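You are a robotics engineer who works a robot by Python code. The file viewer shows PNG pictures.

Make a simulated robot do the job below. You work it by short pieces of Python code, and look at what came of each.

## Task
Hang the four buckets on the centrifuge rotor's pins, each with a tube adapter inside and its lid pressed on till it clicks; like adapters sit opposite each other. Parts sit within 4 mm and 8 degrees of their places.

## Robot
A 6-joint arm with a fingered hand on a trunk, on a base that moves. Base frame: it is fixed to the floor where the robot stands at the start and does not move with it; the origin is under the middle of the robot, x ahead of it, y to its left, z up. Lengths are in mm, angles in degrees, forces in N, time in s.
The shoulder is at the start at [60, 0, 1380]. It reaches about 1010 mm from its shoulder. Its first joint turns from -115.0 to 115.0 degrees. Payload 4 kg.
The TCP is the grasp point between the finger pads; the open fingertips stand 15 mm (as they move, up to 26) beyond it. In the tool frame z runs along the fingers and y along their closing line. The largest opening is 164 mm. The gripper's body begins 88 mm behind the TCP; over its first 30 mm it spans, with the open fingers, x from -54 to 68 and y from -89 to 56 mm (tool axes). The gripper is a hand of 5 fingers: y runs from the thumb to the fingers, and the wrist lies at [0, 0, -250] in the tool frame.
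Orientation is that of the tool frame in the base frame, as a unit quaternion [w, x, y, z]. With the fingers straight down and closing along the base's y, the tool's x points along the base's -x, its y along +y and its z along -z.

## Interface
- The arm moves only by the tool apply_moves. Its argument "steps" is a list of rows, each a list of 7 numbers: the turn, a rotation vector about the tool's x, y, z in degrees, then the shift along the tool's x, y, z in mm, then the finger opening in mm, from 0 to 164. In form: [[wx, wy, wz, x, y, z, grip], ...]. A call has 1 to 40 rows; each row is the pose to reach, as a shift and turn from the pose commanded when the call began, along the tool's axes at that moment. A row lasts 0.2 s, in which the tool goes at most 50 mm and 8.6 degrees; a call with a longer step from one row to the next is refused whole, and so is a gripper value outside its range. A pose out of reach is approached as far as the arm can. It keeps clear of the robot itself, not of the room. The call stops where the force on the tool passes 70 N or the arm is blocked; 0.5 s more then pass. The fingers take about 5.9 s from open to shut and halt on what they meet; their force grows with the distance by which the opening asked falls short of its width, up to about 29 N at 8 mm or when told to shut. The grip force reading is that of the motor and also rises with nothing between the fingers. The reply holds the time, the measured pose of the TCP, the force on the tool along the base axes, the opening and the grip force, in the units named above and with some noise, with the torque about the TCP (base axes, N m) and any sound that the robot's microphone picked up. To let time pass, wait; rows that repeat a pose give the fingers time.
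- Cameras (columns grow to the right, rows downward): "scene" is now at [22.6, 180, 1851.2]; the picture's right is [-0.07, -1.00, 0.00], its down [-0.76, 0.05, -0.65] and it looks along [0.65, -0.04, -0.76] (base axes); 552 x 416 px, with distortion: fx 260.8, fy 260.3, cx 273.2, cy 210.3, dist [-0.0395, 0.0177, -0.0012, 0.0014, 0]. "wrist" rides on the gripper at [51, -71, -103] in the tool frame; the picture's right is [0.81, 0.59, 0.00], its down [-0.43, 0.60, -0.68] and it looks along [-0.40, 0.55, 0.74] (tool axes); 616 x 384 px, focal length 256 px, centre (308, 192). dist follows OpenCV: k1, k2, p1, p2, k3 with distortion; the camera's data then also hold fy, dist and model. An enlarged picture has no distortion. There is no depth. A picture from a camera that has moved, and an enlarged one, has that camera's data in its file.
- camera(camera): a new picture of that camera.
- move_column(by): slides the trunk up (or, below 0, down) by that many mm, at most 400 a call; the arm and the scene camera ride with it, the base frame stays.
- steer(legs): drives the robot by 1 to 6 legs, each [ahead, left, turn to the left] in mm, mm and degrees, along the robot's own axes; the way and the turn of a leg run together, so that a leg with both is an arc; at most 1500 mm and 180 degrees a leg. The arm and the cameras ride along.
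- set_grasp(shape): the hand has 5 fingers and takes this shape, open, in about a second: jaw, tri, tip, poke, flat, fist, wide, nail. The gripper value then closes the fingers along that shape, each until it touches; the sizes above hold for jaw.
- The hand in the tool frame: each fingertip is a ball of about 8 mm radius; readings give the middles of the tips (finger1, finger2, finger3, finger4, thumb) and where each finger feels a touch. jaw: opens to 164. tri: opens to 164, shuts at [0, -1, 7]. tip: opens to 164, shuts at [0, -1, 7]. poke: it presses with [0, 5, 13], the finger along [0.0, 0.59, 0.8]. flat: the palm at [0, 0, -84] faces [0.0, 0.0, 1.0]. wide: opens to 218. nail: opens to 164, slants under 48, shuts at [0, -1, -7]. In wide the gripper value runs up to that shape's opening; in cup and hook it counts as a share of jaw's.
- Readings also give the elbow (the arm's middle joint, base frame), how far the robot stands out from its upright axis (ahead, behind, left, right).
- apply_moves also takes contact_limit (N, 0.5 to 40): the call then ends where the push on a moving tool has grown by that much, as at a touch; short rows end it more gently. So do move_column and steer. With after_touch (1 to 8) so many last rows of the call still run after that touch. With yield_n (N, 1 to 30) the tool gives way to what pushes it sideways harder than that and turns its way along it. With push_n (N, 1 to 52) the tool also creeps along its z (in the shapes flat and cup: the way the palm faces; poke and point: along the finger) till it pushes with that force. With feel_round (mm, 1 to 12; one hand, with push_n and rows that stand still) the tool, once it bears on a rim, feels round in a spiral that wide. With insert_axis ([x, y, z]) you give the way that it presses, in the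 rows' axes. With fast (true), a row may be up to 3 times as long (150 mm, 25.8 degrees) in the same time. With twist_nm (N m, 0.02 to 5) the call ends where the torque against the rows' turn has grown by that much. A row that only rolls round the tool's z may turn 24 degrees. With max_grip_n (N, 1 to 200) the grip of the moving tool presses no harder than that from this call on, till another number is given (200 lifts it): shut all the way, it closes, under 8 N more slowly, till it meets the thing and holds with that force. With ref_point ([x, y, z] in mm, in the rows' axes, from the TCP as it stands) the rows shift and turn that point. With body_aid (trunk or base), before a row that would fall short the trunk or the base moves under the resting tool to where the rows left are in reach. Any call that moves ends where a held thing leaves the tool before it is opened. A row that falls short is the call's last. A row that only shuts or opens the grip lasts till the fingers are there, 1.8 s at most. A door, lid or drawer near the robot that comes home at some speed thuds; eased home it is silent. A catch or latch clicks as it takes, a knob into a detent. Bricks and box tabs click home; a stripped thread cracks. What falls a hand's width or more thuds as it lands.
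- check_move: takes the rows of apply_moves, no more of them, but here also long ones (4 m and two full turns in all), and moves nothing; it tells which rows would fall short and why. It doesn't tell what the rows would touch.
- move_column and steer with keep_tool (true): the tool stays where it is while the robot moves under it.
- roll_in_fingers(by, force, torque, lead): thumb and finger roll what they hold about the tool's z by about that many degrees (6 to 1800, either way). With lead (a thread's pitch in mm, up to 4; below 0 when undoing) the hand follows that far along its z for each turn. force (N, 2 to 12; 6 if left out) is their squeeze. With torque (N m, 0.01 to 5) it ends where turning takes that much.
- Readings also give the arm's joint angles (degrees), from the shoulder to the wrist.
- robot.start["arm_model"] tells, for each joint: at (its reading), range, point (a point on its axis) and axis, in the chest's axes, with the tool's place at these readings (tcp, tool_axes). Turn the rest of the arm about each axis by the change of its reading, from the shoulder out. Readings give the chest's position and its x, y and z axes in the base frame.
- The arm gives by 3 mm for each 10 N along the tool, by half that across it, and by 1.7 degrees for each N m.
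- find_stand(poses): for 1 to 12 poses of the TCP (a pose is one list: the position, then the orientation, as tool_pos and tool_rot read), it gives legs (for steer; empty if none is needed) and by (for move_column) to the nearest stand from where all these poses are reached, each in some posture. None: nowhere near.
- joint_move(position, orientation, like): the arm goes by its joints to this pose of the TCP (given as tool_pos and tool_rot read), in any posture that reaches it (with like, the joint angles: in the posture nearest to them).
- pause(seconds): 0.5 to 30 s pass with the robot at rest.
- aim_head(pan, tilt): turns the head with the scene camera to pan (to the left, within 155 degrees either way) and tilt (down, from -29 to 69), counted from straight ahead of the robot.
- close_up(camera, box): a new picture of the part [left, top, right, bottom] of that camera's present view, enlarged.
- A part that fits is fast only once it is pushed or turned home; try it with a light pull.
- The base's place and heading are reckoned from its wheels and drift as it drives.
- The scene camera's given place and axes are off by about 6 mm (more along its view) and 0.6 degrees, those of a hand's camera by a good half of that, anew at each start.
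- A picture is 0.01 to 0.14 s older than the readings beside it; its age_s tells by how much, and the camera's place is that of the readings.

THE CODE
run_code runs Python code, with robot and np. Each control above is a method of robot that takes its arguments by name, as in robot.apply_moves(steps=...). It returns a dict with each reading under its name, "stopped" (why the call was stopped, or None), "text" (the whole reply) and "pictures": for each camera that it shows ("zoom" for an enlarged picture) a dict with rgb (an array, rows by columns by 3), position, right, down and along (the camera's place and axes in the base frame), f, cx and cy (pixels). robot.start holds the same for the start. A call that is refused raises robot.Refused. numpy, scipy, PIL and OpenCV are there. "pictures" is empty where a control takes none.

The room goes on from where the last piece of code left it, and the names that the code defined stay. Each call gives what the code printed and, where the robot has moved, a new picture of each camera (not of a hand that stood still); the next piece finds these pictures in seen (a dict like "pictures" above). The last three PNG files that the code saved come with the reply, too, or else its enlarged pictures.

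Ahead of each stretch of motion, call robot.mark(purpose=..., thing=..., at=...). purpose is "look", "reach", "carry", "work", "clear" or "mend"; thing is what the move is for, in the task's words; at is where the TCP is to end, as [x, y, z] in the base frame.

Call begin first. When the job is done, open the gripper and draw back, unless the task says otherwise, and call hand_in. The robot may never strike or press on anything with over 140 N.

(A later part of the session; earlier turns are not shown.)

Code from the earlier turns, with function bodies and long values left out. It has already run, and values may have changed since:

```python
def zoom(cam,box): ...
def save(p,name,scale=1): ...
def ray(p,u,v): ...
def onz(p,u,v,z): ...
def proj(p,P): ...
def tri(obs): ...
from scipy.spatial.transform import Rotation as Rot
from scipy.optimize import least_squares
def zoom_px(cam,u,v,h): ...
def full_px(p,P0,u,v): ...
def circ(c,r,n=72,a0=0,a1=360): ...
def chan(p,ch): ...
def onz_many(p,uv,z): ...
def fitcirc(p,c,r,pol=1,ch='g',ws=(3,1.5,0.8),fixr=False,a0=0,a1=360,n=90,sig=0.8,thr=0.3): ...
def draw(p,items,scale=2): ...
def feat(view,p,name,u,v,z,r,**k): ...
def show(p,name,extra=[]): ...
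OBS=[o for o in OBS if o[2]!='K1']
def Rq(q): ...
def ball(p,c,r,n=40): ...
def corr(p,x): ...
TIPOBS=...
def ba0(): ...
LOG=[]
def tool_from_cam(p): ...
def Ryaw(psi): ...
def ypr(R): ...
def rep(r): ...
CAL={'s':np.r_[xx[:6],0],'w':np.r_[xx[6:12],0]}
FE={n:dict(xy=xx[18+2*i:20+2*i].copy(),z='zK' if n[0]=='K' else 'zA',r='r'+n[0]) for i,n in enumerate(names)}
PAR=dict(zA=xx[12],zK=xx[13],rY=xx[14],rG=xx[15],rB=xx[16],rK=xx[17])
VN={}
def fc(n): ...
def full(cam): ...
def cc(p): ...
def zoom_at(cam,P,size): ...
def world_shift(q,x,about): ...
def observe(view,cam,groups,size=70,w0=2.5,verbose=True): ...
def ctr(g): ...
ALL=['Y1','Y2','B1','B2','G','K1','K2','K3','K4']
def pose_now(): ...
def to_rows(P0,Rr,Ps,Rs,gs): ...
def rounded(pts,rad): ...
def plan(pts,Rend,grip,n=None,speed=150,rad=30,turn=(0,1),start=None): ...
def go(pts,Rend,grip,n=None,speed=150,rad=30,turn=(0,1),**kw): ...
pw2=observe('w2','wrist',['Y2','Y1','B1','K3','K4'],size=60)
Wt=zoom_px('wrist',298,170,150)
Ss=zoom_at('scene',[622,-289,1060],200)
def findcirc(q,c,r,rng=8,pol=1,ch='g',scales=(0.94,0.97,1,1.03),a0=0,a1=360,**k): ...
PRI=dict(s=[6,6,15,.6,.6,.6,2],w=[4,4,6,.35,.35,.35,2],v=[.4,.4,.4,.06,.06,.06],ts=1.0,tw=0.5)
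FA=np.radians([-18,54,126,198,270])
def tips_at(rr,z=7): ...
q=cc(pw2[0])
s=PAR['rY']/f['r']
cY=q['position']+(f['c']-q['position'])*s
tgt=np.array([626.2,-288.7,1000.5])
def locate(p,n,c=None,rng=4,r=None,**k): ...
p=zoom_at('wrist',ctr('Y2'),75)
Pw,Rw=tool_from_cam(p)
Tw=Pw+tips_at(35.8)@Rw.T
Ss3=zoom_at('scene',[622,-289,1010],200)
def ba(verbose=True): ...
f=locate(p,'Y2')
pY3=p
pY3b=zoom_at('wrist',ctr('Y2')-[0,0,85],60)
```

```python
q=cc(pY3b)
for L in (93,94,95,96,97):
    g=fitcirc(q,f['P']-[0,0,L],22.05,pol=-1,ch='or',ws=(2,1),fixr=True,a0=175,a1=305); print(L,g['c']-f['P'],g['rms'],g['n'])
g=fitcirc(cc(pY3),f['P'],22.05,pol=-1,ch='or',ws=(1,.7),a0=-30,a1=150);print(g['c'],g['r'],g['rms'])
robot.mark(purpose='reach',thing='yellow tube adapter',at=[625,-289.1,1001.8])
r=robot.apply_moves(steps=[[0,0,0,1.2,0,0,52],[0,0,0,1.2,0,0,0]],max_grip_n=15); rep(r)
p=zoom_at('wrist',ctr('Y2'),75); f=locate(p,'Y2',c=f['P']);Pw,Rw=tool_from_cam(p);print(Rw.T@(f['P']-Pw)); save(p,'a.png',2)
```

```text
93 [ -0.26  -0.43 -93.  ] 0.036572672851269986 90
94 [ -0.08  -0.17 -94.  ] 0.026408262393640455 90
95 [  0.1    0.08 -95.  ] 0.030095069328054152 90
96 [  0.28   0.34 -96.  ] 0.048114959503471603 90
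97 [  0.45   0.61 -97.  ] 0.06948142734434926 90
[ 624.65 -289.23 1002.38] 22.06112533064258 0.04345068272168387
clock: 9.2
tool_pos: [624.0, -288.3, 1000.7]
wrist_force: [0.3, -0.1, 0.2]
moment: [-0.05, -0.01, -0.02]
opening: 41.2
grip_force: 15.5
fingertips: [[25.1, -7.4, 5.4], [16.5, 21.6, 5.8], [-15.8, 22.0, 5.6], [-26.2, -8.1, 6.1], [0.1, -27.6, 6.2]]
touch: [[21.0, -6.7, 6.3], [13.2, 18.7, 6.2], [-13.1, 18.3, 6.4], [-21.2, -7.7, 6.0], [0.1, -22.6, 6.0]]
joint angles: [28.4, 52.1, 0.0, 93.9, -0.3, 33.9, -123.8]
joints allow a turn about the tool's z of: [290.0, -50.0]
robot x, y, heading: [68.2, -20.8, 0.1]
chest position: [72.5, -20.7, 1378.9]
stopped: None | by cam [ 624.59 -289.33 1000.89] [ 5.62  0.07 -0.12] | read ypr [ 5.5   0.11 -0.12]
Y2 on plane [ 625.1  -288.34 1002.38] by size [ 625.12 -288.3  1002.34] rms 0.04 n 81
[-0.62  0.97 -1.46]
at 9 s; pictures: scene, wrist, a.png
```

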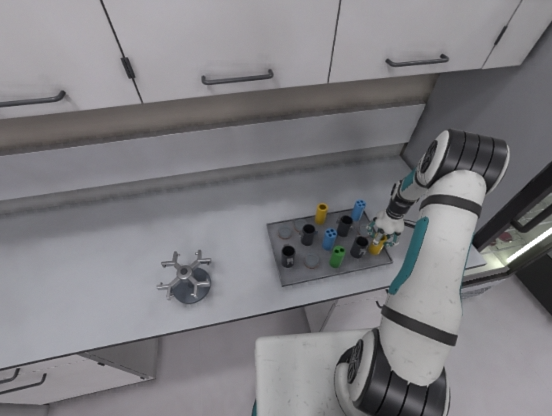

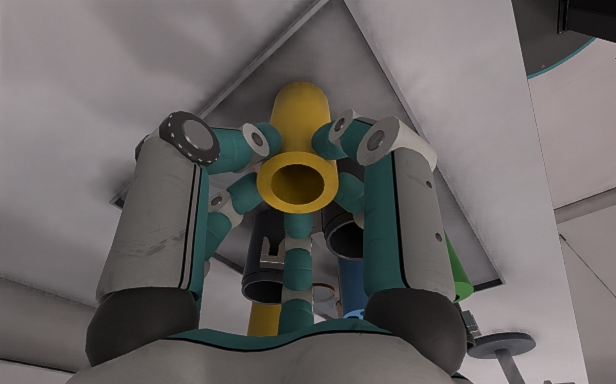

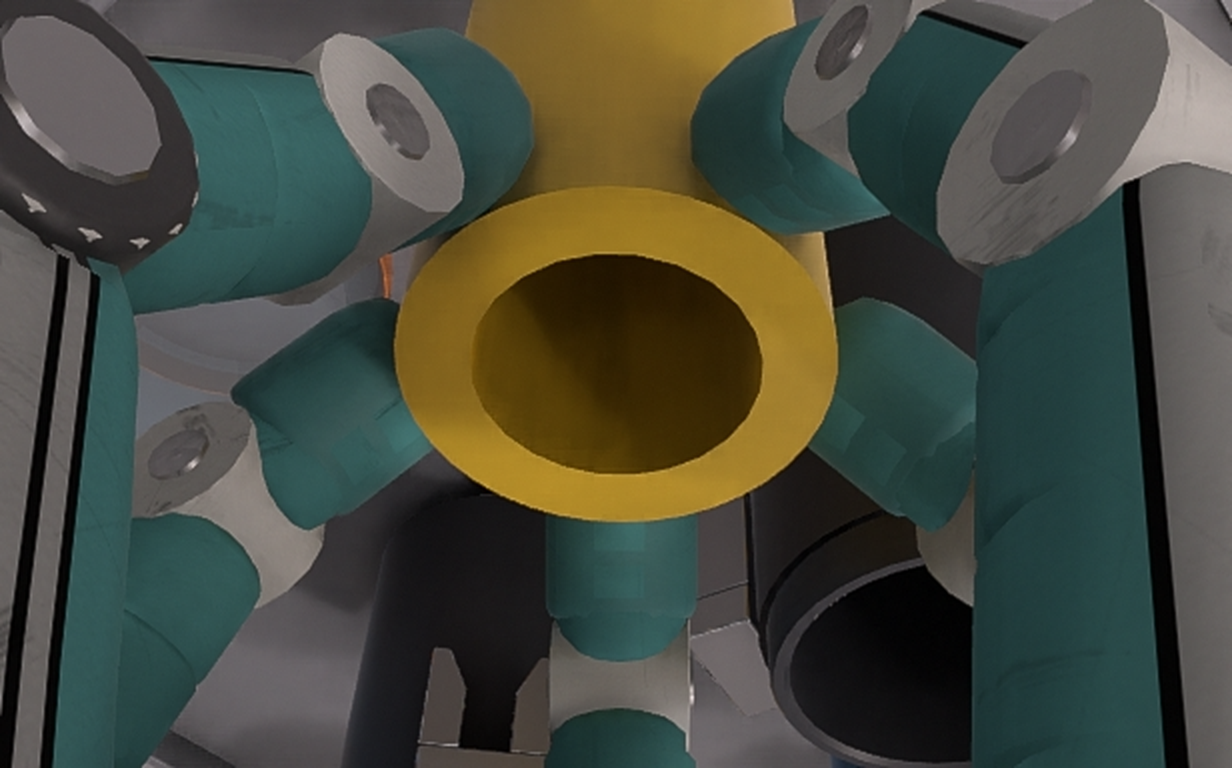

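```python
LA=94.6; rA=22.05
Pw,Rw=pose_now()
tgt=np.r_[ctr('K4')[:2]+[0.2,-1.0],Pw[2]+86+17]
robot.mark(purpose='carry',thing='yellow tube adapter',at=[float(tgt[0]),float(tgt[1]),1008.])
r=go([Pw+[0,0,112],tgt+[0,0,9],tgt],Ryaw(5.5),0,n=11,rad=[30,15])
pw=zoom_at('wrist',ctr('K4')+[0,0,5],75); ps=zoom_at('scene',ctr('K4')+[0,0,40],150); pt=zoom_at('wrist',pose_now()[0],60)
save(pw,'a.png',2);save(ps,'b.png',2)
```

```text
clock: 12.0
tool_pos: [616.5, -213.8, 1103.5]
wrist_force: [0.1, 0.3, -0.5]
moment: [-0.02, 0.01, 0.01]
opening: 40.9
grip_force: 14.8
fingertips: [[25.1, -7.4, 5.4], [16.5, 21.6, 5.8], [-15.8, 22.0, 5.6], [-26.2, -8.1, 6.1], [0.1, -27.6, 6.2]]
touch: [[20.7, -7.7, 6.2], [12.9, 17.5, 5.5], [-13.0, 19.2, 6.0], [-21.2, -8.2, 6.0], [1.0, -21.9, 6.7]]
joint angles: [21.5, 35.6, 0.0, 105.3, -0.3, 39.0, -117.0]
joints allow a turn about the tool's z of: [290.0, -50.0]
robot x, y, heading: [68.1, -20.8, 0.1]
chest position: [72.1, -20.2, 1378.9]
stopped: None | by cam [ 617.16 -213.49 1103.64] [ 5.57  0.18 -0.25] | read ypr [ 5.5   0.1  -0.23]
rows 11 miss [ 0.15  1.43 -0.25]
at 12 s; pictures: scene, wrist, a.png, b.png
```

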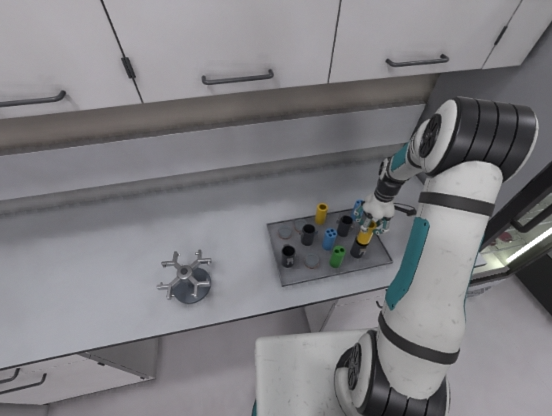

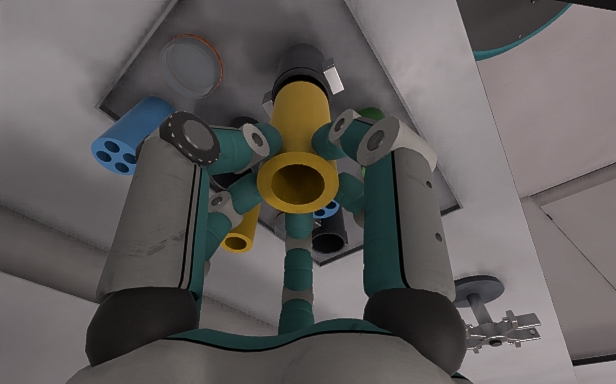

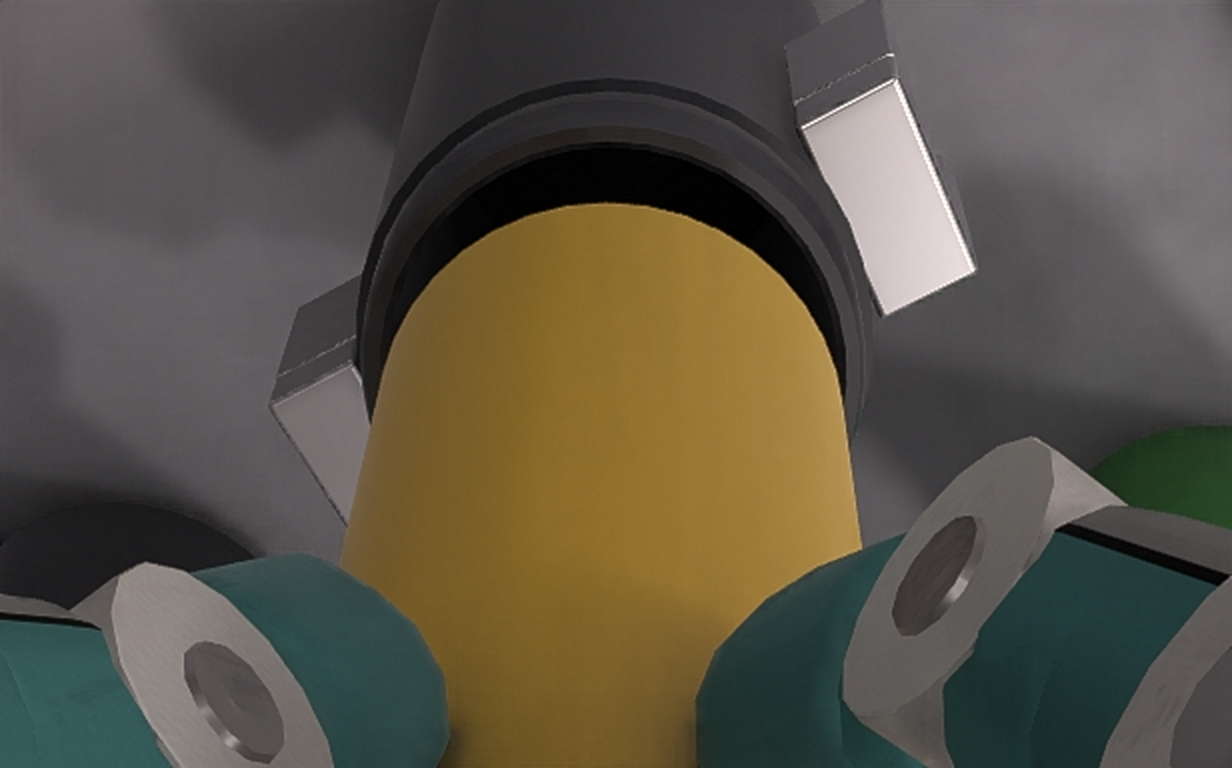

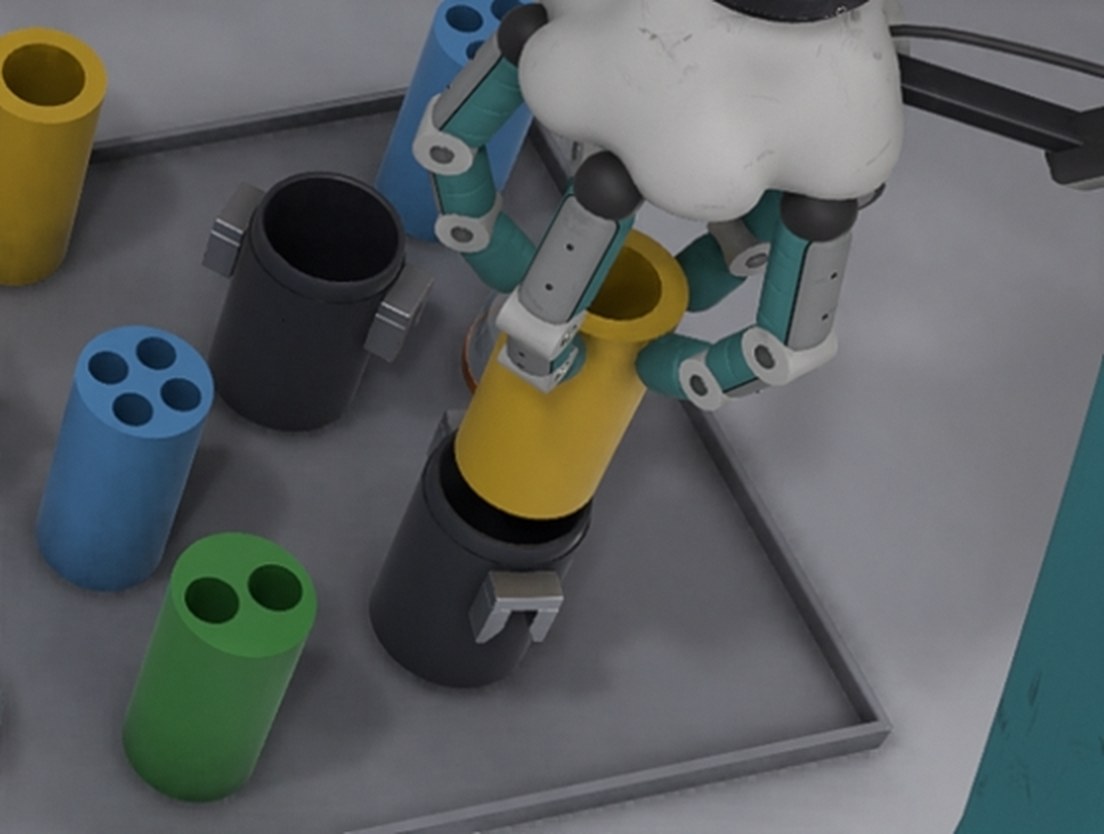

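```python
_chan=chan
def chan(p,ch):
    im=p['rgb'].astype(float)
    if ch=='lg': return 40*np.log(im.mean(2)+10)
    return _chan(p,ch)
def azim(q,c): d=q['position']-c; return np.degrees(np.arctan2(d[1],d[0]))
def held_top(col,pt,guess):
    q=cc(pt)
    if col=='Y':
        f=findcirc(q,guess,PAR['rY'],rng=4,scales=(1,)); s=PAR['rY']/f['r']
    else:
        f=findcirc(q,guess,rA,rng=4,scales=(0.98,1.02),pol=-1); s=rA/f['r']
    return q['position']+(f['c']-q['position'])*s,f
def align(K,col,pw,ps,pt):
    Pw,Rw=tool_from_cam(pw); ch='or' if col=='Y' else 'bl'
    top,ft=held_top(col,pt,Pw+[0,0,1.5]); cK=ctr(K); obs=[];ims=[]; sh={}
    for nm,p in (('w',pw),('s',ps)):
        q=cc(p); a=azim(q,cK)
        if nm=='w': q['position']=q['position']+[0,0,DZ]
        fr=findcirc(q,cK,PAR['rK'],rng=3 if nm=='w' else 1,scales=(1,),a0=a-60,a1=a+60,fixr=True)
        fb=findcirc(q,top-[0,0,LA-DZ],rA,rng=5,scales=(1,),pol=-1,ch=ch,a0=a-72,a1=a+72,fixr=True)
        print(nm,'rim',fr['c']-cK,'%.2f %d'%(fr['rms'],fr['n']),'bottom-rim',fb['c']-fr['c'],'%.2f %d'%(fb['rms'],fb['n']))
        uv=proj(q,fb['c'])[0]; ims.append(draw(p,[(fr['uv'],(255,0,0)),(fb['uv'],(0,255,0))],1)[:384])
        q=dict(q); sh[nm]=cK-fr['c']; q['position']=q['position']+sh[nm]; obs.append((q,*uv))
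        if nm=='w': tilt=fb['c']-[0,0,DZ]-top
    B,e=tri(obs); print('bottom-rim by both',B-cK,e,'| bottom-top',tilt,'| top in tool',Rw.T@(top-Pw),'%.2f %d'%(ft['rms'],ft['n']))
    save(np.hstack(ims),'a.png'); return B-cK,tilt,top
DZ=1.0
d,tilt,top=align('K4','Y',pw,ps,pt)
pw4=observe('w4','wrist',['B2','Y1','K2'],w0=3.5)
pL4=zoom_at('wrist',[715,-278,915],75); WR4=zoom_px('wrist',495,315,90); save(pL4,'b.png',2)
```

```text
w rim [0.29 1.29 0.  ] 0.12 74 bottom-rim [ 0.24 -0.3  14.74] 0.05 90
s rim [-0.08 -0.17  0.  ] 0.08 90 bottom-rim [-0.53 -0.76 14.74] 0.05 90
bottom-rim by both [-0.19 -0.58 14.91] [0.41366136251840735, 0.4136613625182512] | bottom-top [ -0.3   -0.67 -94.6 ] | top in tool [-0.6   1.16 -1.36] 0.05 78
w4 B2a (array([-1.46,  1.12]), np.float64(0.02), 0.03, 90) 
w4 B2b (array([-1.45,  1.27]), np.float64(0.02), 0.03, 90) 
w4 B2c (array([-1.24,  1.32]), np.float64(0.03), 0.03, 90) 
w4 B2d (array([-1.2 ,  1.14]), np.float64(-0.01), 0.06, 79) 
w4 Y1 (array([-1.44, -0.7 ]), np.float64(-0.14), 0.05, 90) 
w4 K2 (array([-0.12, -1.17]), np.float64(-0.3), 0.12, 84)
at 12 s; pictures: a.png, b.png
```

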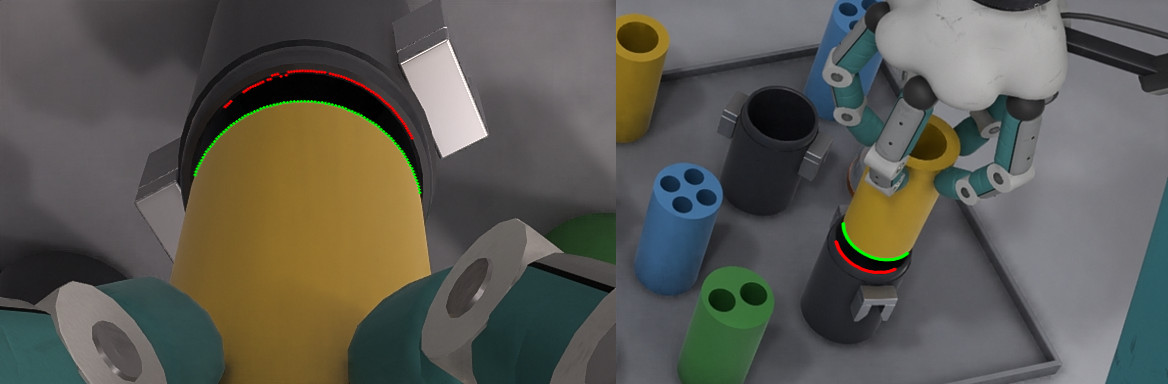

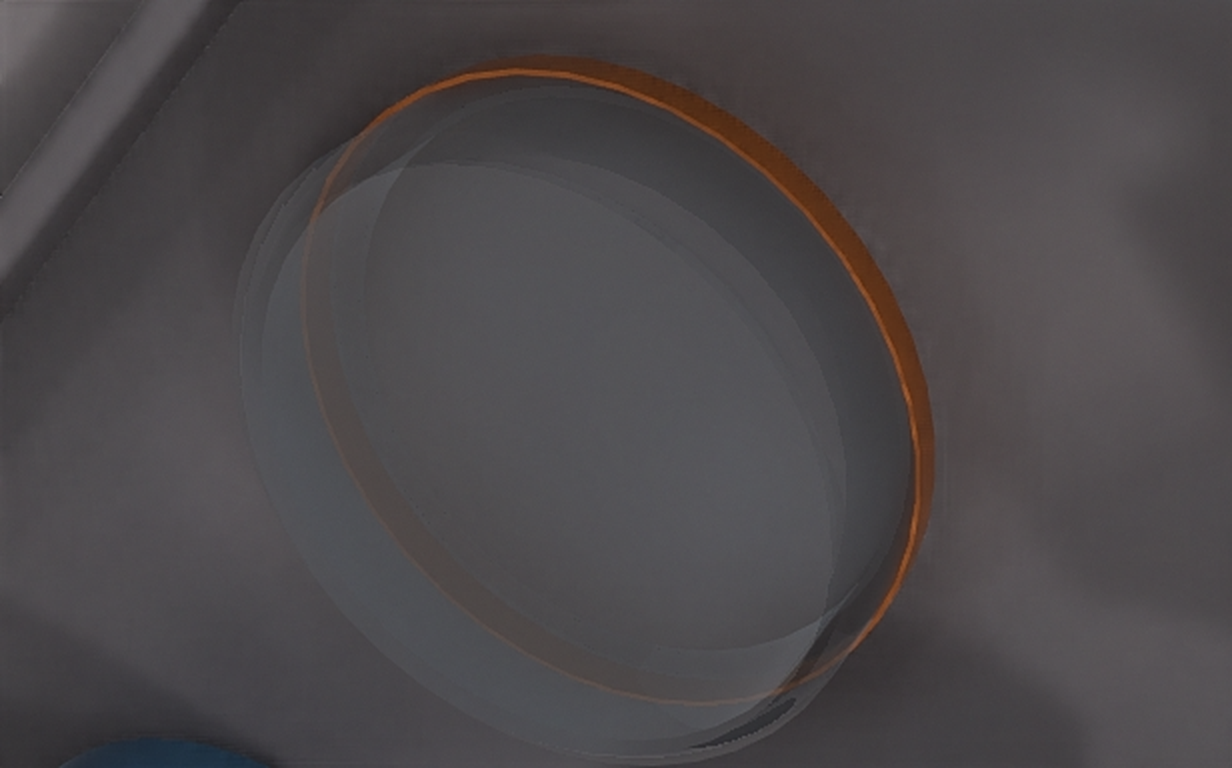

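```python
def align(K,col,pw,ps,pt):
    Pw,Rw=tool_from_cam(pw); ch='or' if col=='Y' else 'bl'
    top,ft=held_top(col,pt,Pw+[0,0,1.5]); cK=ctr(K); obs=[];ims=[]; sh={}
    for nm,p in (('w',pw),('s',ps)):
        q=cc(p); a=azim(q,cK)
        if nm=='w': q['position']=q['position']+[0,0,DZ]
        fr=findcirc(q,cK,PAR['rK'],rng=3 if nm=='w' else 1,scales=(1,),a0=a-60,a1=a+60,fixr=True)
        fr=fitcirc(q,fr['c'],PAR['rK'],ch='lg',ws=(.8,.6),a0=a-65,a1=a+65,fixr=True,thr=0.15)
        fb=findcirc(q,top-[0,0,LA-DZ],rA,rng=5,scales=(1,),pol=-1,ch=ch,a0=a-72,a1=a+72,fixr=True)
        print(nm,'rim',fr['c']-cK,'%.2f %d'%(fr['rms'],fr['n']),'bottom-rim',fb['c']-fr['c'],'%.2f %d'%(fb['rms'],fb['n']))
        uv=proj(q,fb['c'])[0]; ims.append(draw(p,[(fr['uv'][::3],(255,0,0)),(fb['uv'][::3],(0,255,0))],1)[:384])
        q=dict(q); sh[nm]=cK-fr['c']; q['position']=q['position']+sh[nm]; obs.append((q,*uv))
        if nm=='w': tilt=fb['c']-[0,0,DZ]-top
    B,e=tri(obs); print('bottom-rim by both',B-cK,'%.2f'%e[0],'| bottom-top',tilt,'| top in tool',Rw.T@(top-Pw),'%.2f %d'%(ft['rms'],ft['n']))
    save(np.hstack(ims),'a.png'); return B-cK,tilt,top
d,tilt,top=align('K4','Y',pw,ps,pt)
def upright_pose(d,tilt,top,gap,k=1.0):
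    Pw,Rw=pose_now(); a=tilt/np.linalg.norm(tilt); dR=Rot.from_rotvec(k*np.cross(a,[0,0,-1])).as_matrix()
    B=top+tilt; B2=B-d+[0,0,gap]
    return B2+dR@(Pw-B),dR@Rw
P,R=upright_pose(d,tilt,top,4)
r=go([P],R,0,n=3)
pw=zoom_at('wrist',ctr('K4')+[0,0,0],60); ps=zoom_at('scene',ctr('K4')+[0,0,40],150); pt=zoom_at('wrist',pose_now()[0],60)
d,tilt,top=align('K4','Y',pw,ps,pt); save(pw,'b.png',2)
```

```text
w rim [0.92 1.45 0.  ] 0.03 59 bottom-rim [-0.38 -0.46 14.74] 0.05 90
s rim [ 0.08 -0.27  0.  ] 0.07 90 bottom-rim [-0.69 -0.65 14.74] 0.05 90
bottom-rim by both [-0.56 -0.58 14.82] 0.17 | bottom-top [ -0.3   -0.67 -94.6 ] | top in tool [-0.6   1.16 -1.36] 0.05 78
clock: 13.1
tool_pos: [616.5, -212.9, 1093.1]
wrist_force: [-0.1, 0.2, -0.2]
moment: [-0.03, 0.0, 0.05]
opening: 40.9
grip_force: 14.8
fingertips: [[26.4, -7.8, 5.9], [16.5, 21.6, 5.8], [-15.8, 22.0, 5.6], [-26.2, -8.1, 6.1], [0.1, -27.6, 6.2]]
touch: [[20.9, -6.3, 5.9], [13.3, 19.8, 6.1], [-12.0, 19.1, 5.8], [-20.6, -6.9, 5.9], [-0.1, -22.0, 6.5]]
joint angles: [21.8, 36.8, 0.0, 105.1, 0.5, 38.3, -117.8]
joints allow a turn about the tool's z of: [290.0, -50.0]
robot x, y, heading: [68.2, -20.8, 0.1]
chest position: [72.2, -20.2, 1378.9]
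stopped: None | by cam [ 616.54 -213.66 1093.62] [5.63 0.04 0.42] | read ypr [5.62 0.13 0.34]
rows 3 miss [-0.89 -0.09  0.8 ]
w rim [0.62 1.6  0.  ] 0.14 63 bottom-rim [-0.66  0.1   5.32] 0.02 90
s rim [-0.04 -0.26  0.  ] 0.12 86 bottom-rim [-1.38 -0.23  5.32] 0.07 90
bottom-rim by both [-1.03 -0.12  5.4 ] 0.37 | bottom-top [  0.07   0.61 -94.6 ] | top in tool [-0.26  0.81 -1.96] 0.04 78
at 13 s; pictures: scene, wrist, a.png, b.png
```

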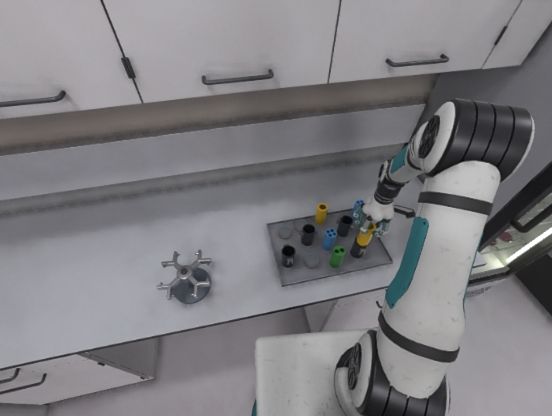

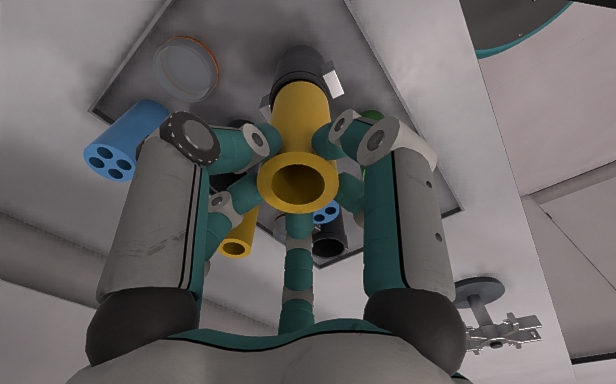

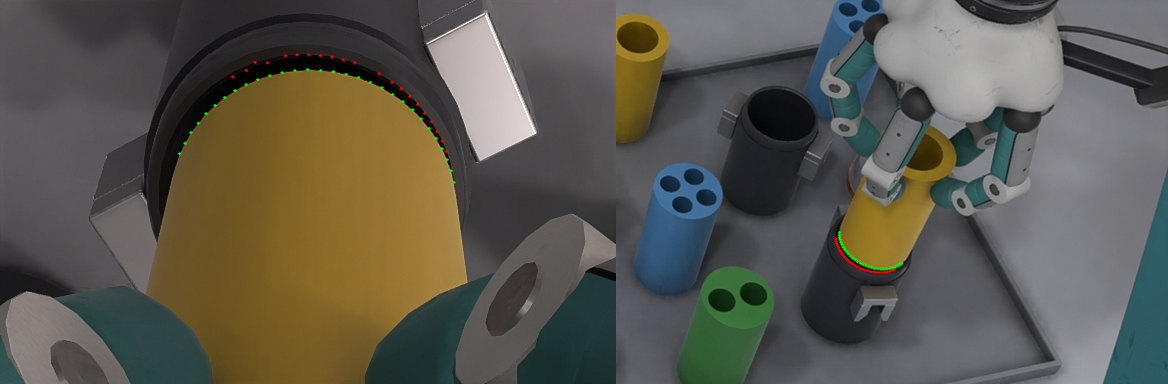

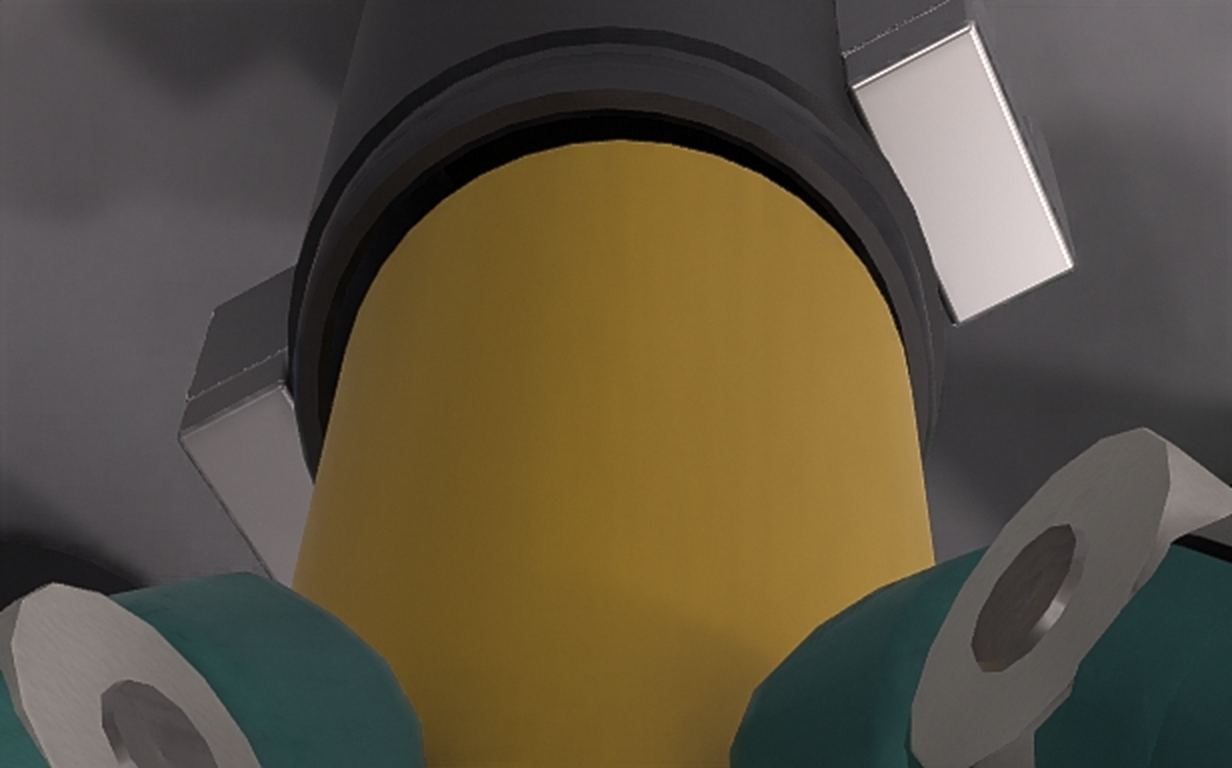

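```python
def step(dv,grip,n=2,**kw):
    P,R=pose_now(); dv=np.array(dv,float)
    rows=[[0,0,0,*map(float,R.T@dv*(i+1)/n),grip] for i in range(n)]
    r=robot.apply_moves(steps=rows,**kw); P2,_=rep(r); print('moved',P2-P); return r
def rep(r):
    LOG.append({k:v for k,v in r.items() if k!='pictures'})
    skip=('elbow','trunk travel','stands out','chest','head pan','shape','tool_rot','robot x','joints allow','fingertips')
    print(' | '.join(l for l in r['text'].split('\n') if not l.startswith(skip)))
    P,R=pose_now(); LOG[-1]['camP']=P;LOG[-1]['camR']=R
    print('stopped:',r['stopped'],'| by cam',P,ypr(R))
    return P,R
def look_align(K,col):
    global pw,ps,pt
    pw=zoom_at('wrist',ctr(K),62); ps=zoom_at('scene',ctr(K)+[0,0,40],150); pt=zoom_at('wrist',pose_now()[0],60)
    return align(K,col,pw,ps,pt)
r=step([1.1,0,-3.5],0)
d,tilt,top=look_align('K4','Y')
```

```text
clock: 14.0 | tool_pos: [619.3, -213.4, 1089.1] | wrist_force: [0.1, -0.2, -2.1] | moment: [-0.03, 0.01, 0.01] | opening: 40.9 | grip_force: 15.0 | touch: [[20.9, -6.8, 6.2], [12.8, 18.4, 6.0], [-11.6, 19.1, 5.7], [-20.7, -7.8, 6.6], [-0.5, -22.6, 6.5]] | joint angles: [21.7, 37.4, 0.0, 104.6, 0.5, 38.1, -117.7]
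stopped: None | by cam [ 617.84 -213.48 1090.01] [5.76 0.17 0.4 ]
moved [ 1.31  0.18 -3.61]
w rim [-0.52  1.38  0.  ] 0.28 74 bottom-rim [1.62 0.51 1.63] 0.03 90
s rim [ 0.17 -0.26  0.  ] 0.12 88 bottom-rim [ 1.09 -0.34  1.63] 0.07 90
bottom-rim by both [1.08 0.05 2.31] 0.39 | bottom-top [ -0.14   0.56 -94.6 ] | top in tool [-0.29  0.87 -1.88] 0.04 78
at 14 s; pictures: scene, wrist, a.png
```

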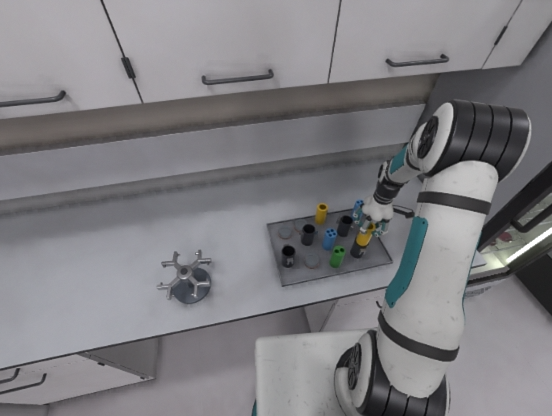

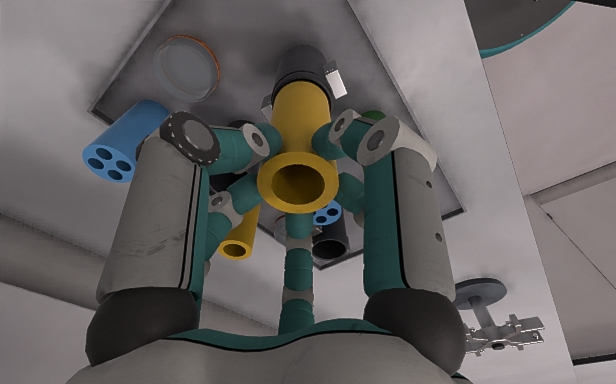

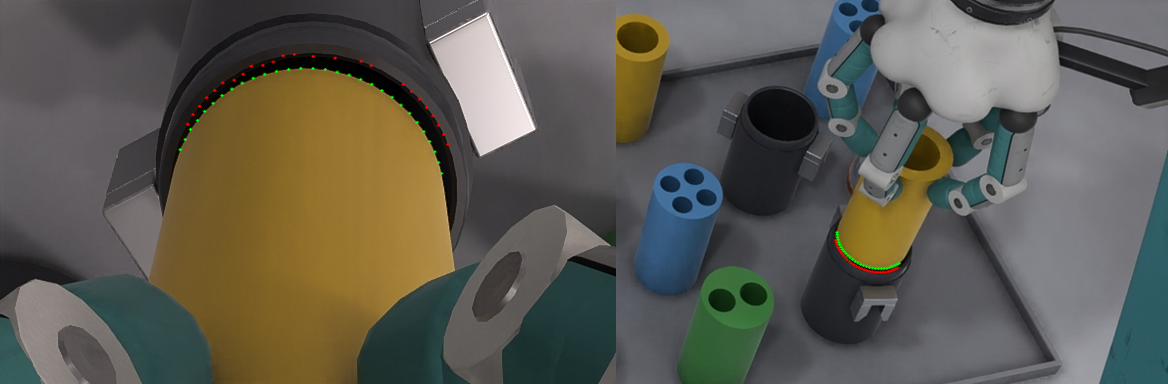

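```python
def bright(p,g=0.55):
    q=dict(p); q['rgb']=(255*np.clip(p['rgb']/200,0,1)**g).astype(np.uint8); return q
save(bright(pw),'a.png',2); save(bright(pw2[4]),'b.png',2); save(bright(ps)['rgb'][170:340,170:350],'c.png',5)
```

```text
at 14 s; pictures: a.png, b.png, c.png
```

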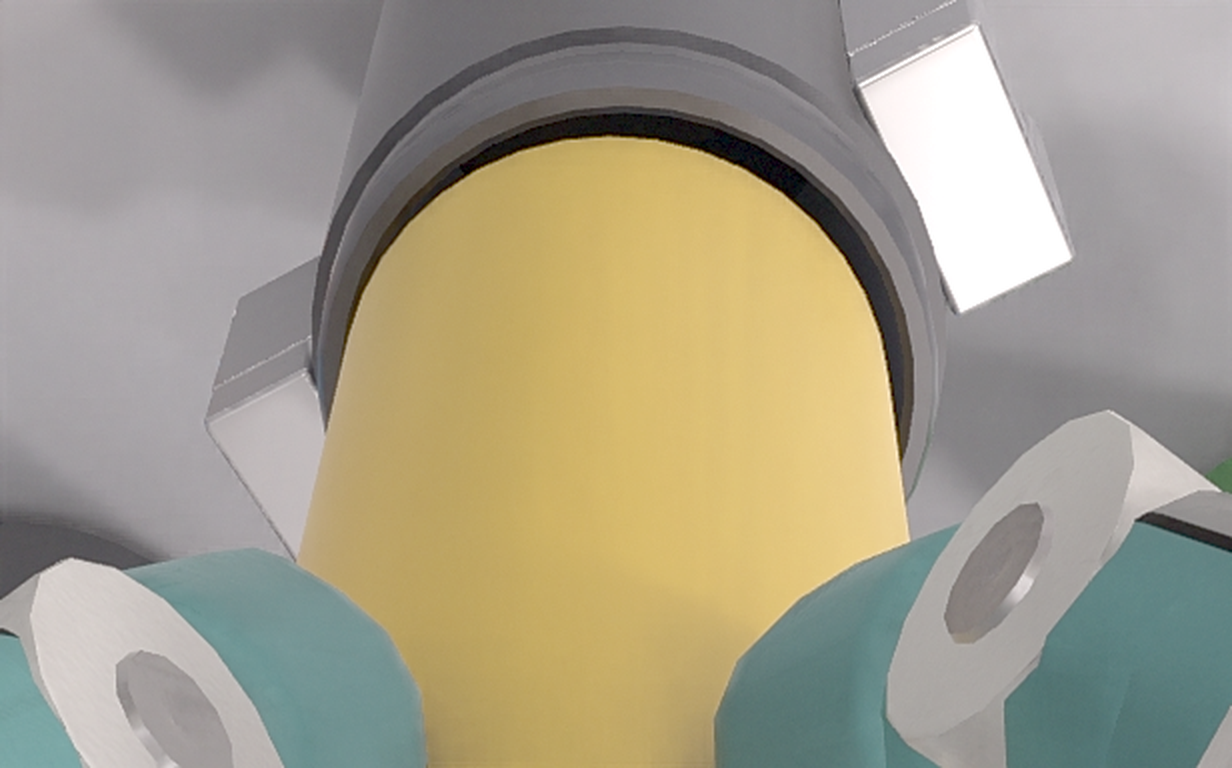

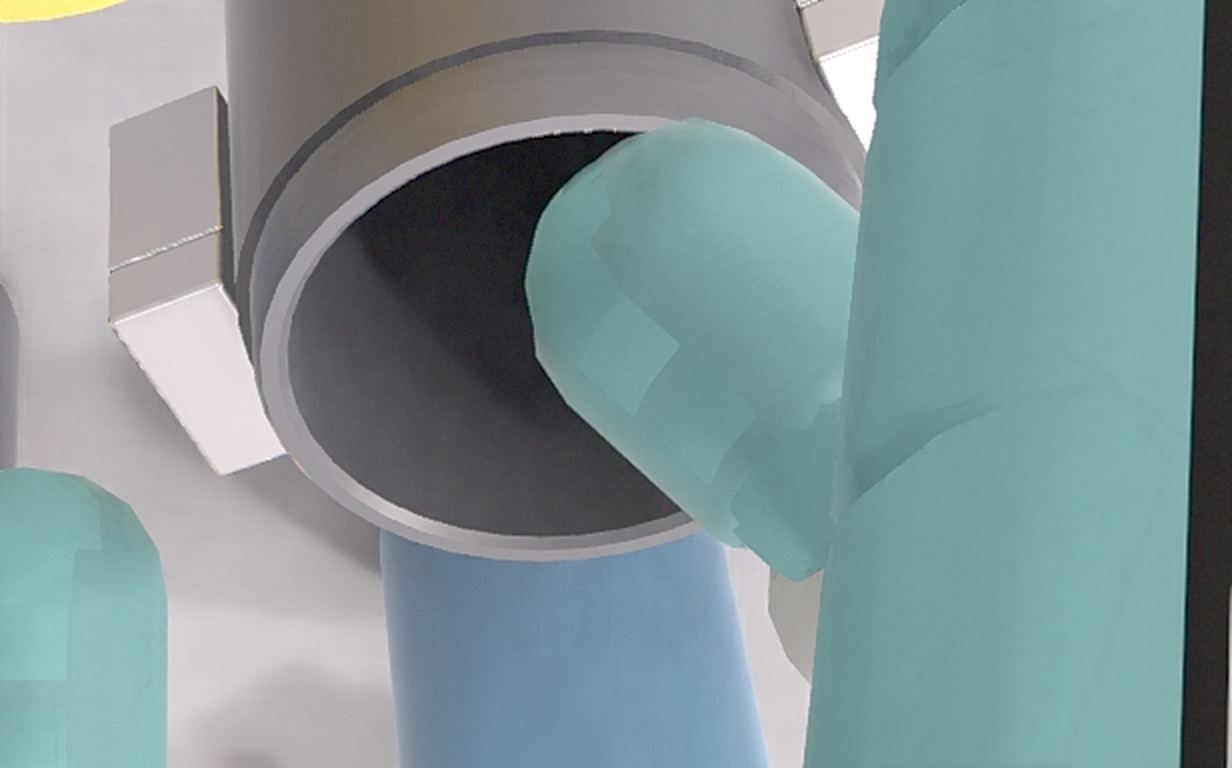

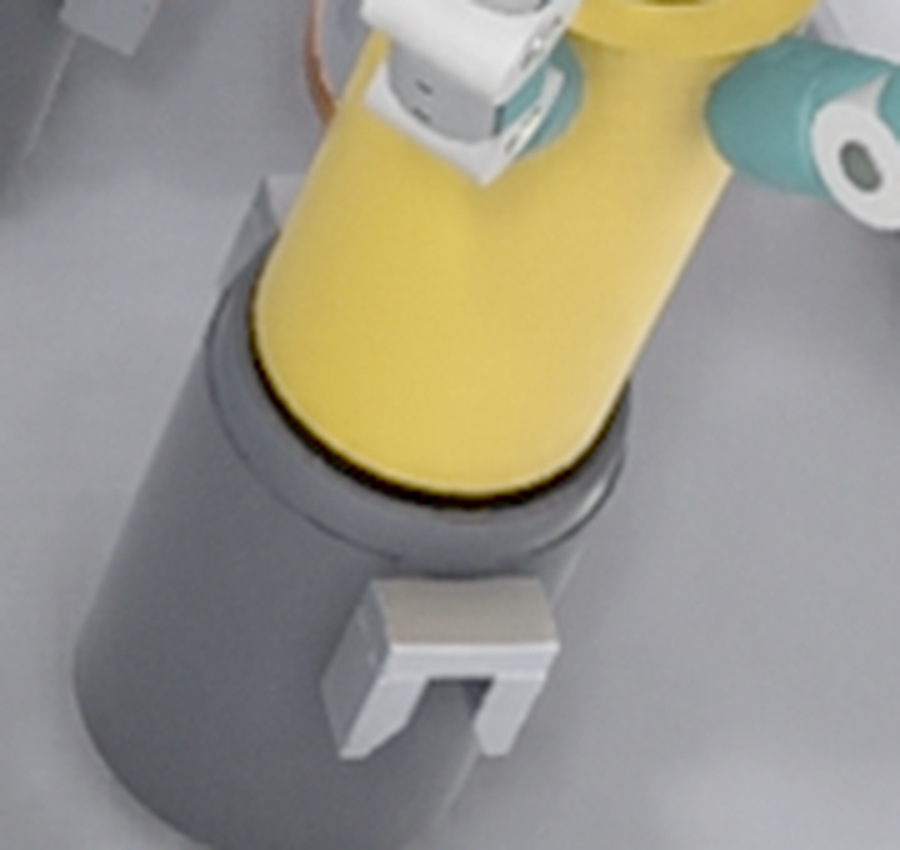

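```python
q=cc(pw2[4]); f=locate(pw2[4],'K4',rng=6); a=azim(q,f['P'])
for h in (7,8,9,10):
    g=findcirc(q,f['P']-[0,0,h],26,rng=3,scales=(0.98,1,1.02),a0=a-30,a1=a+75); print(h,g['c']-f['P'],g['r'],g['rms'],g['n'])
P,R=pose_now()
dz=[0.7,1.5,2.5,3.5,4.5,5.5,7,9]
rows=[[0,0,0,*map(float,R.T@np.array([-0.9,-0.1,-z])),0] for z in dz]
r=robot.apply_moves(steps=rows,contact_limit=4); rep(r)
pw=zoom_at('wrist',ctr('K4'),62); ps=zoom_at('scene',ctr('K4')+[0,0,40],150)
save(np.hstack([bright(pw)['rgb'],bright(ps)['rgb'][:384]]),'a.png')
```

```text
K4 on plane [ 617.18 -217.18  996.66] by size [ 618.12 -214.21  993.51] rms 0.04 n 55
7 [-0.01  0.   -7.  ] 26.505954777426236 0.032460876752350126 90
8 [ 0.27  0.9  -8.  ] 26.662034702088235 0.0324469715495119 90
9 [ 0.56  1.81 -9.  ] 26.8235363679543 0.032398337368953756 90
10 [  0.85   2.71 -10.  ] 26.98177748965363 0.03296289998013454 90
clock: 15.9 | tool_pos: [617.9, -212.7, 1081.0] | wrist_force: [0.0, -0.4, -1.7] | moment: [0.0, 0.03, 0.01] | opening: 40.9 | grip_force: 15.0 | touch: [[21.3, -6.2, 5.6], [11.6, 19.1, 5.3], [-12.3, 18.9, 6.7], [-20.6, -7.4, 5.9], [0.3, -22.0, 6.0]] | joint angles: [21.7, 38.3, 0.0, 104.8, 0.5, 37.1, -117.7]
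stopped: None | by cam [ 618.37 -212.57 1080.28] [5.63 0.08 0.41]
at 16 s; pictures: scene, wrist, a.png
```

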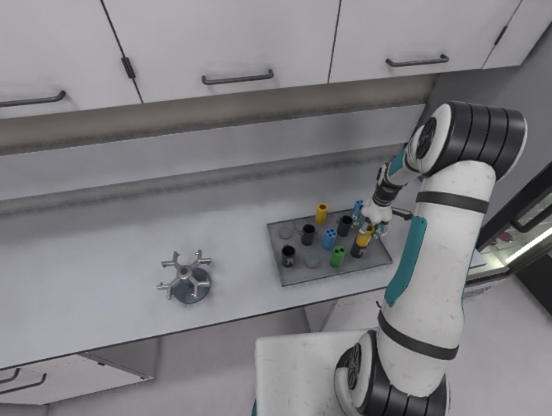

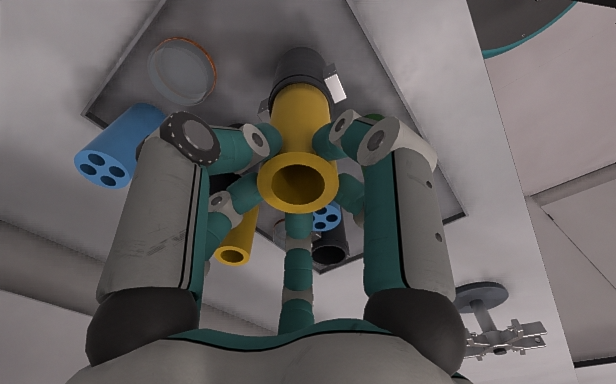

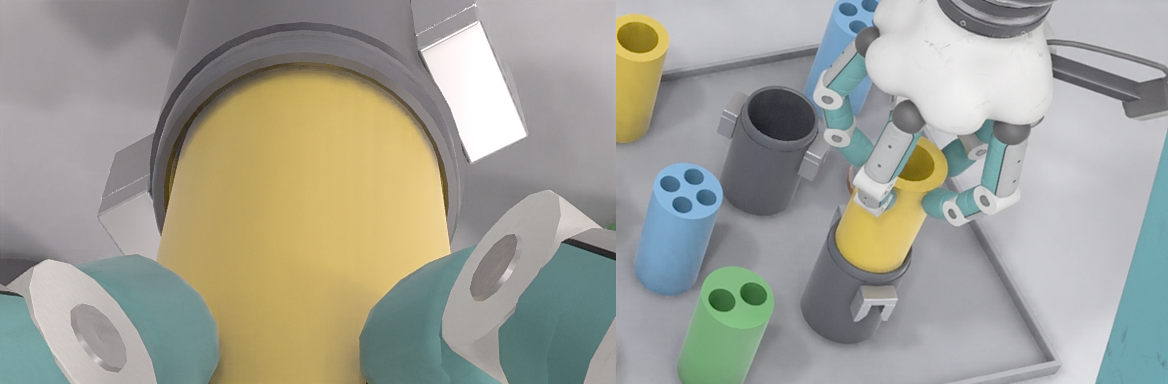

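```python
def down(dzs,grip,dxy=(0,0),**kw):
    P,R=pose_now()
    rows=[[0,0,0,*map(float,R.T@np.array([dxy[0],dxy[1],-z])),grip] for z in dzs]
    r=robot.apply_moves(steps=rows,**kw); P2,_=rep(r); print('moved',P2-P); return r
P,R=pose_now(); D=P[2]-1008.8
r=down(list(np.linspace(0,D-6,14)[1:])+[D-3,D-1.2,D],0,contact_limit=6)
pw=zoom_at('wrist',ctr('K4'),85); ps=zoom_at('scene',ctr('K4')+[0,0,0],150)
save(np.hstack([bright(pw)['rgb'],bright(ps)['rgb'][:384]]),'a.png')
```

```text
clock: 19.3 | tool_pos: [617.6, -214.1, 1010.4] | wrist_force: [-0.7, -0.9, 0.0] | moment: [0.01, 0.02, 0.03] | opening: 40.9 | grip_force: 15.0 | touch: [[20.9, -6.9, 6.0], [11.9, 19.9, 6.5], [-12.4, 19.1, 5.5], [-20.9, -6.7, 5.7], [-0.1, -22.3, 5.6]] | joint angles: [21.8, 47.2, 0.0, 102.4, 0.8, 30.2, -118.1]
stopped: None | by cam [ 619.11 -213.89 1009.3 ] [ 5.51 -0.13  0.45]
moved [  0.73  -1.32 -70.98]
at 19 s; pictures: scene, wrist, a.png
```

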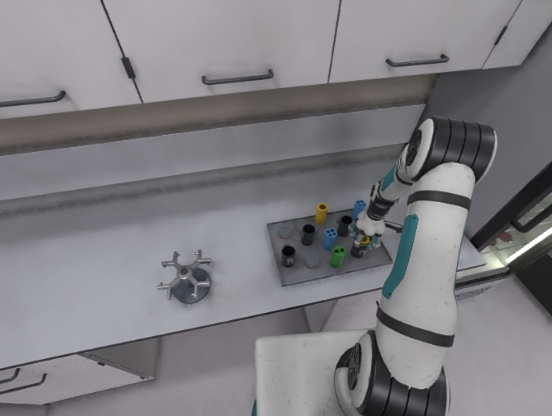

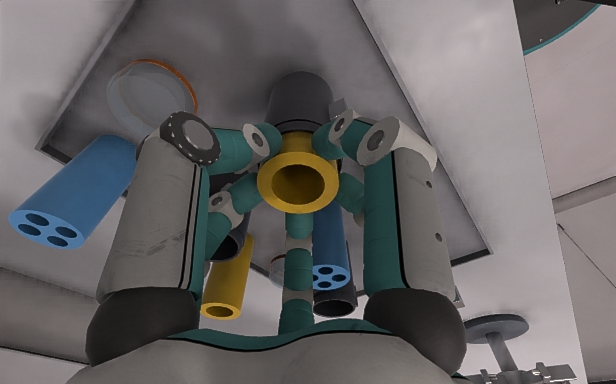

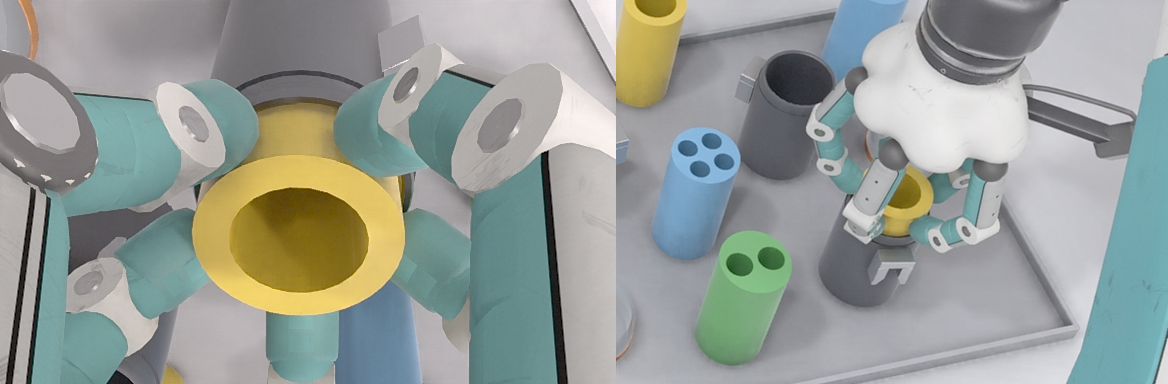

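```python
def loc_adapter(g,size=70,c=None,show=None):
    c=(ctr(g)-[0,0,2.7]) if c is None else c
    p=zoom_at('wrist',c,size); q=cc(p)
    if g[0]=='Y':
        f=findcirc(q,c,PAR['rY'],rng=6,scales=(0.98,1.02)); s=PAR['rY']/f['r']
    else:
        f=findcirc(q,c,rA,rng=6,scales=(0.98,1.02),pol=-1,ch='bl'); f=fitcirc(q,f['c'],f['r'],pol=-1,ch='b',ws=(.8,.6)); s=rA/f['r']
    X=q['position']+(f['c']-q['position'])*s; Pw,Rw=tool_from_cam(p)
    print(g,'at',X,'minus TCP',X-Pw,'rms %.2f n %d'%(f['rms'],f['n']))
    if show: save(draw(p,[(f['uv'],(255,0,0))],1),show)
    return X
def chan(p,ch):
    im=p['rgb'].astype(float)
    if ch=='lg': return 40*np.log(im.mean(2)+10)
    if ch=='b': return im[...,2]-0.5*im[...,0]
    return _chan(p,ch)
FE['Y2']['gone']=True
XB=loc_adapter('B2'); print(ctr('B2'))
P,R=pose_now()
robot.mark(purpose='clear',thing='yellow tube adapter',at=(P+[0,0,30]).tolist())
r=robot.apply_moves(steps=[[0,0,0,0,0,0,60]]); rep(r)
XY=loc_adapter('Y2',c=P-[0,0,2])
tgt=np.r_[(XB[:2]+ctr('B2')[:2])/2,1002.5]
assert np.linalg.norm(XB[:2]-ctr('B2')[:2])<4
robot.mark(purpose='reach',thing='blue tube adapter',at=tgt.tolist())
r=go([P+[0,0,48],tgt+[0,0,55],tgt],Ryaw(5.5),60,n=14,rad=28)
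XB=loc_adapter('B2',show='a.png')
```

```text
B2 at [ 799.68 -258.43 1001.08] minus TCP [180.57 -44.54  -8.23] rms 0.05 n 89
[ 798.89 -260.05 1005.35]
clock: 20.7 | tool_pos: [617.6, -214.0, 1009.9] | wrist_force: [-0.5, 0.4, -0.2] | mean force: [0.2, -0.14, -0.81] | moment: [0.01, 0.02, -0.01] | opening: 61.7 | grip_force: 0.1 | joint angles: [21.8, 47.3, 0.0, 102.4, 0.8, 30.1, -118.1]
stopped: None | by cam [ 619.14 -213.79 1008.92] [ 5.53 -0.16  0.45]
Y2 at [ 619.53 -212.   1007.35] minus TCP [ 0.39  1.78 -1.56] rms 0.04 n 82
clock: 23.8 | tool_pos: [798.3, -258.5, 1004.2] | wrist_force: [0.5, -0.8, 0.7] | moment: [-0.03, 0.02, -0.03] | opening: 61.8 | grip_force: 0.0 | joint angles: [19.6, 72.9, 0.0, 50.7, -0.1, 56.3, -115.2]
stopped: None | by cam [ 798.93 -258.33 1004.06] [ 5.64  0.1  -0.13]
rows 14 miss [-0.35  0.9   1.56]
B2 at [ 803.35 -257.64 1002.48] minus TCP [ 4.42  0.7  -1.58] rms 0.10 n 78
at 24 s; pictures: scene, wrist, a.png
```

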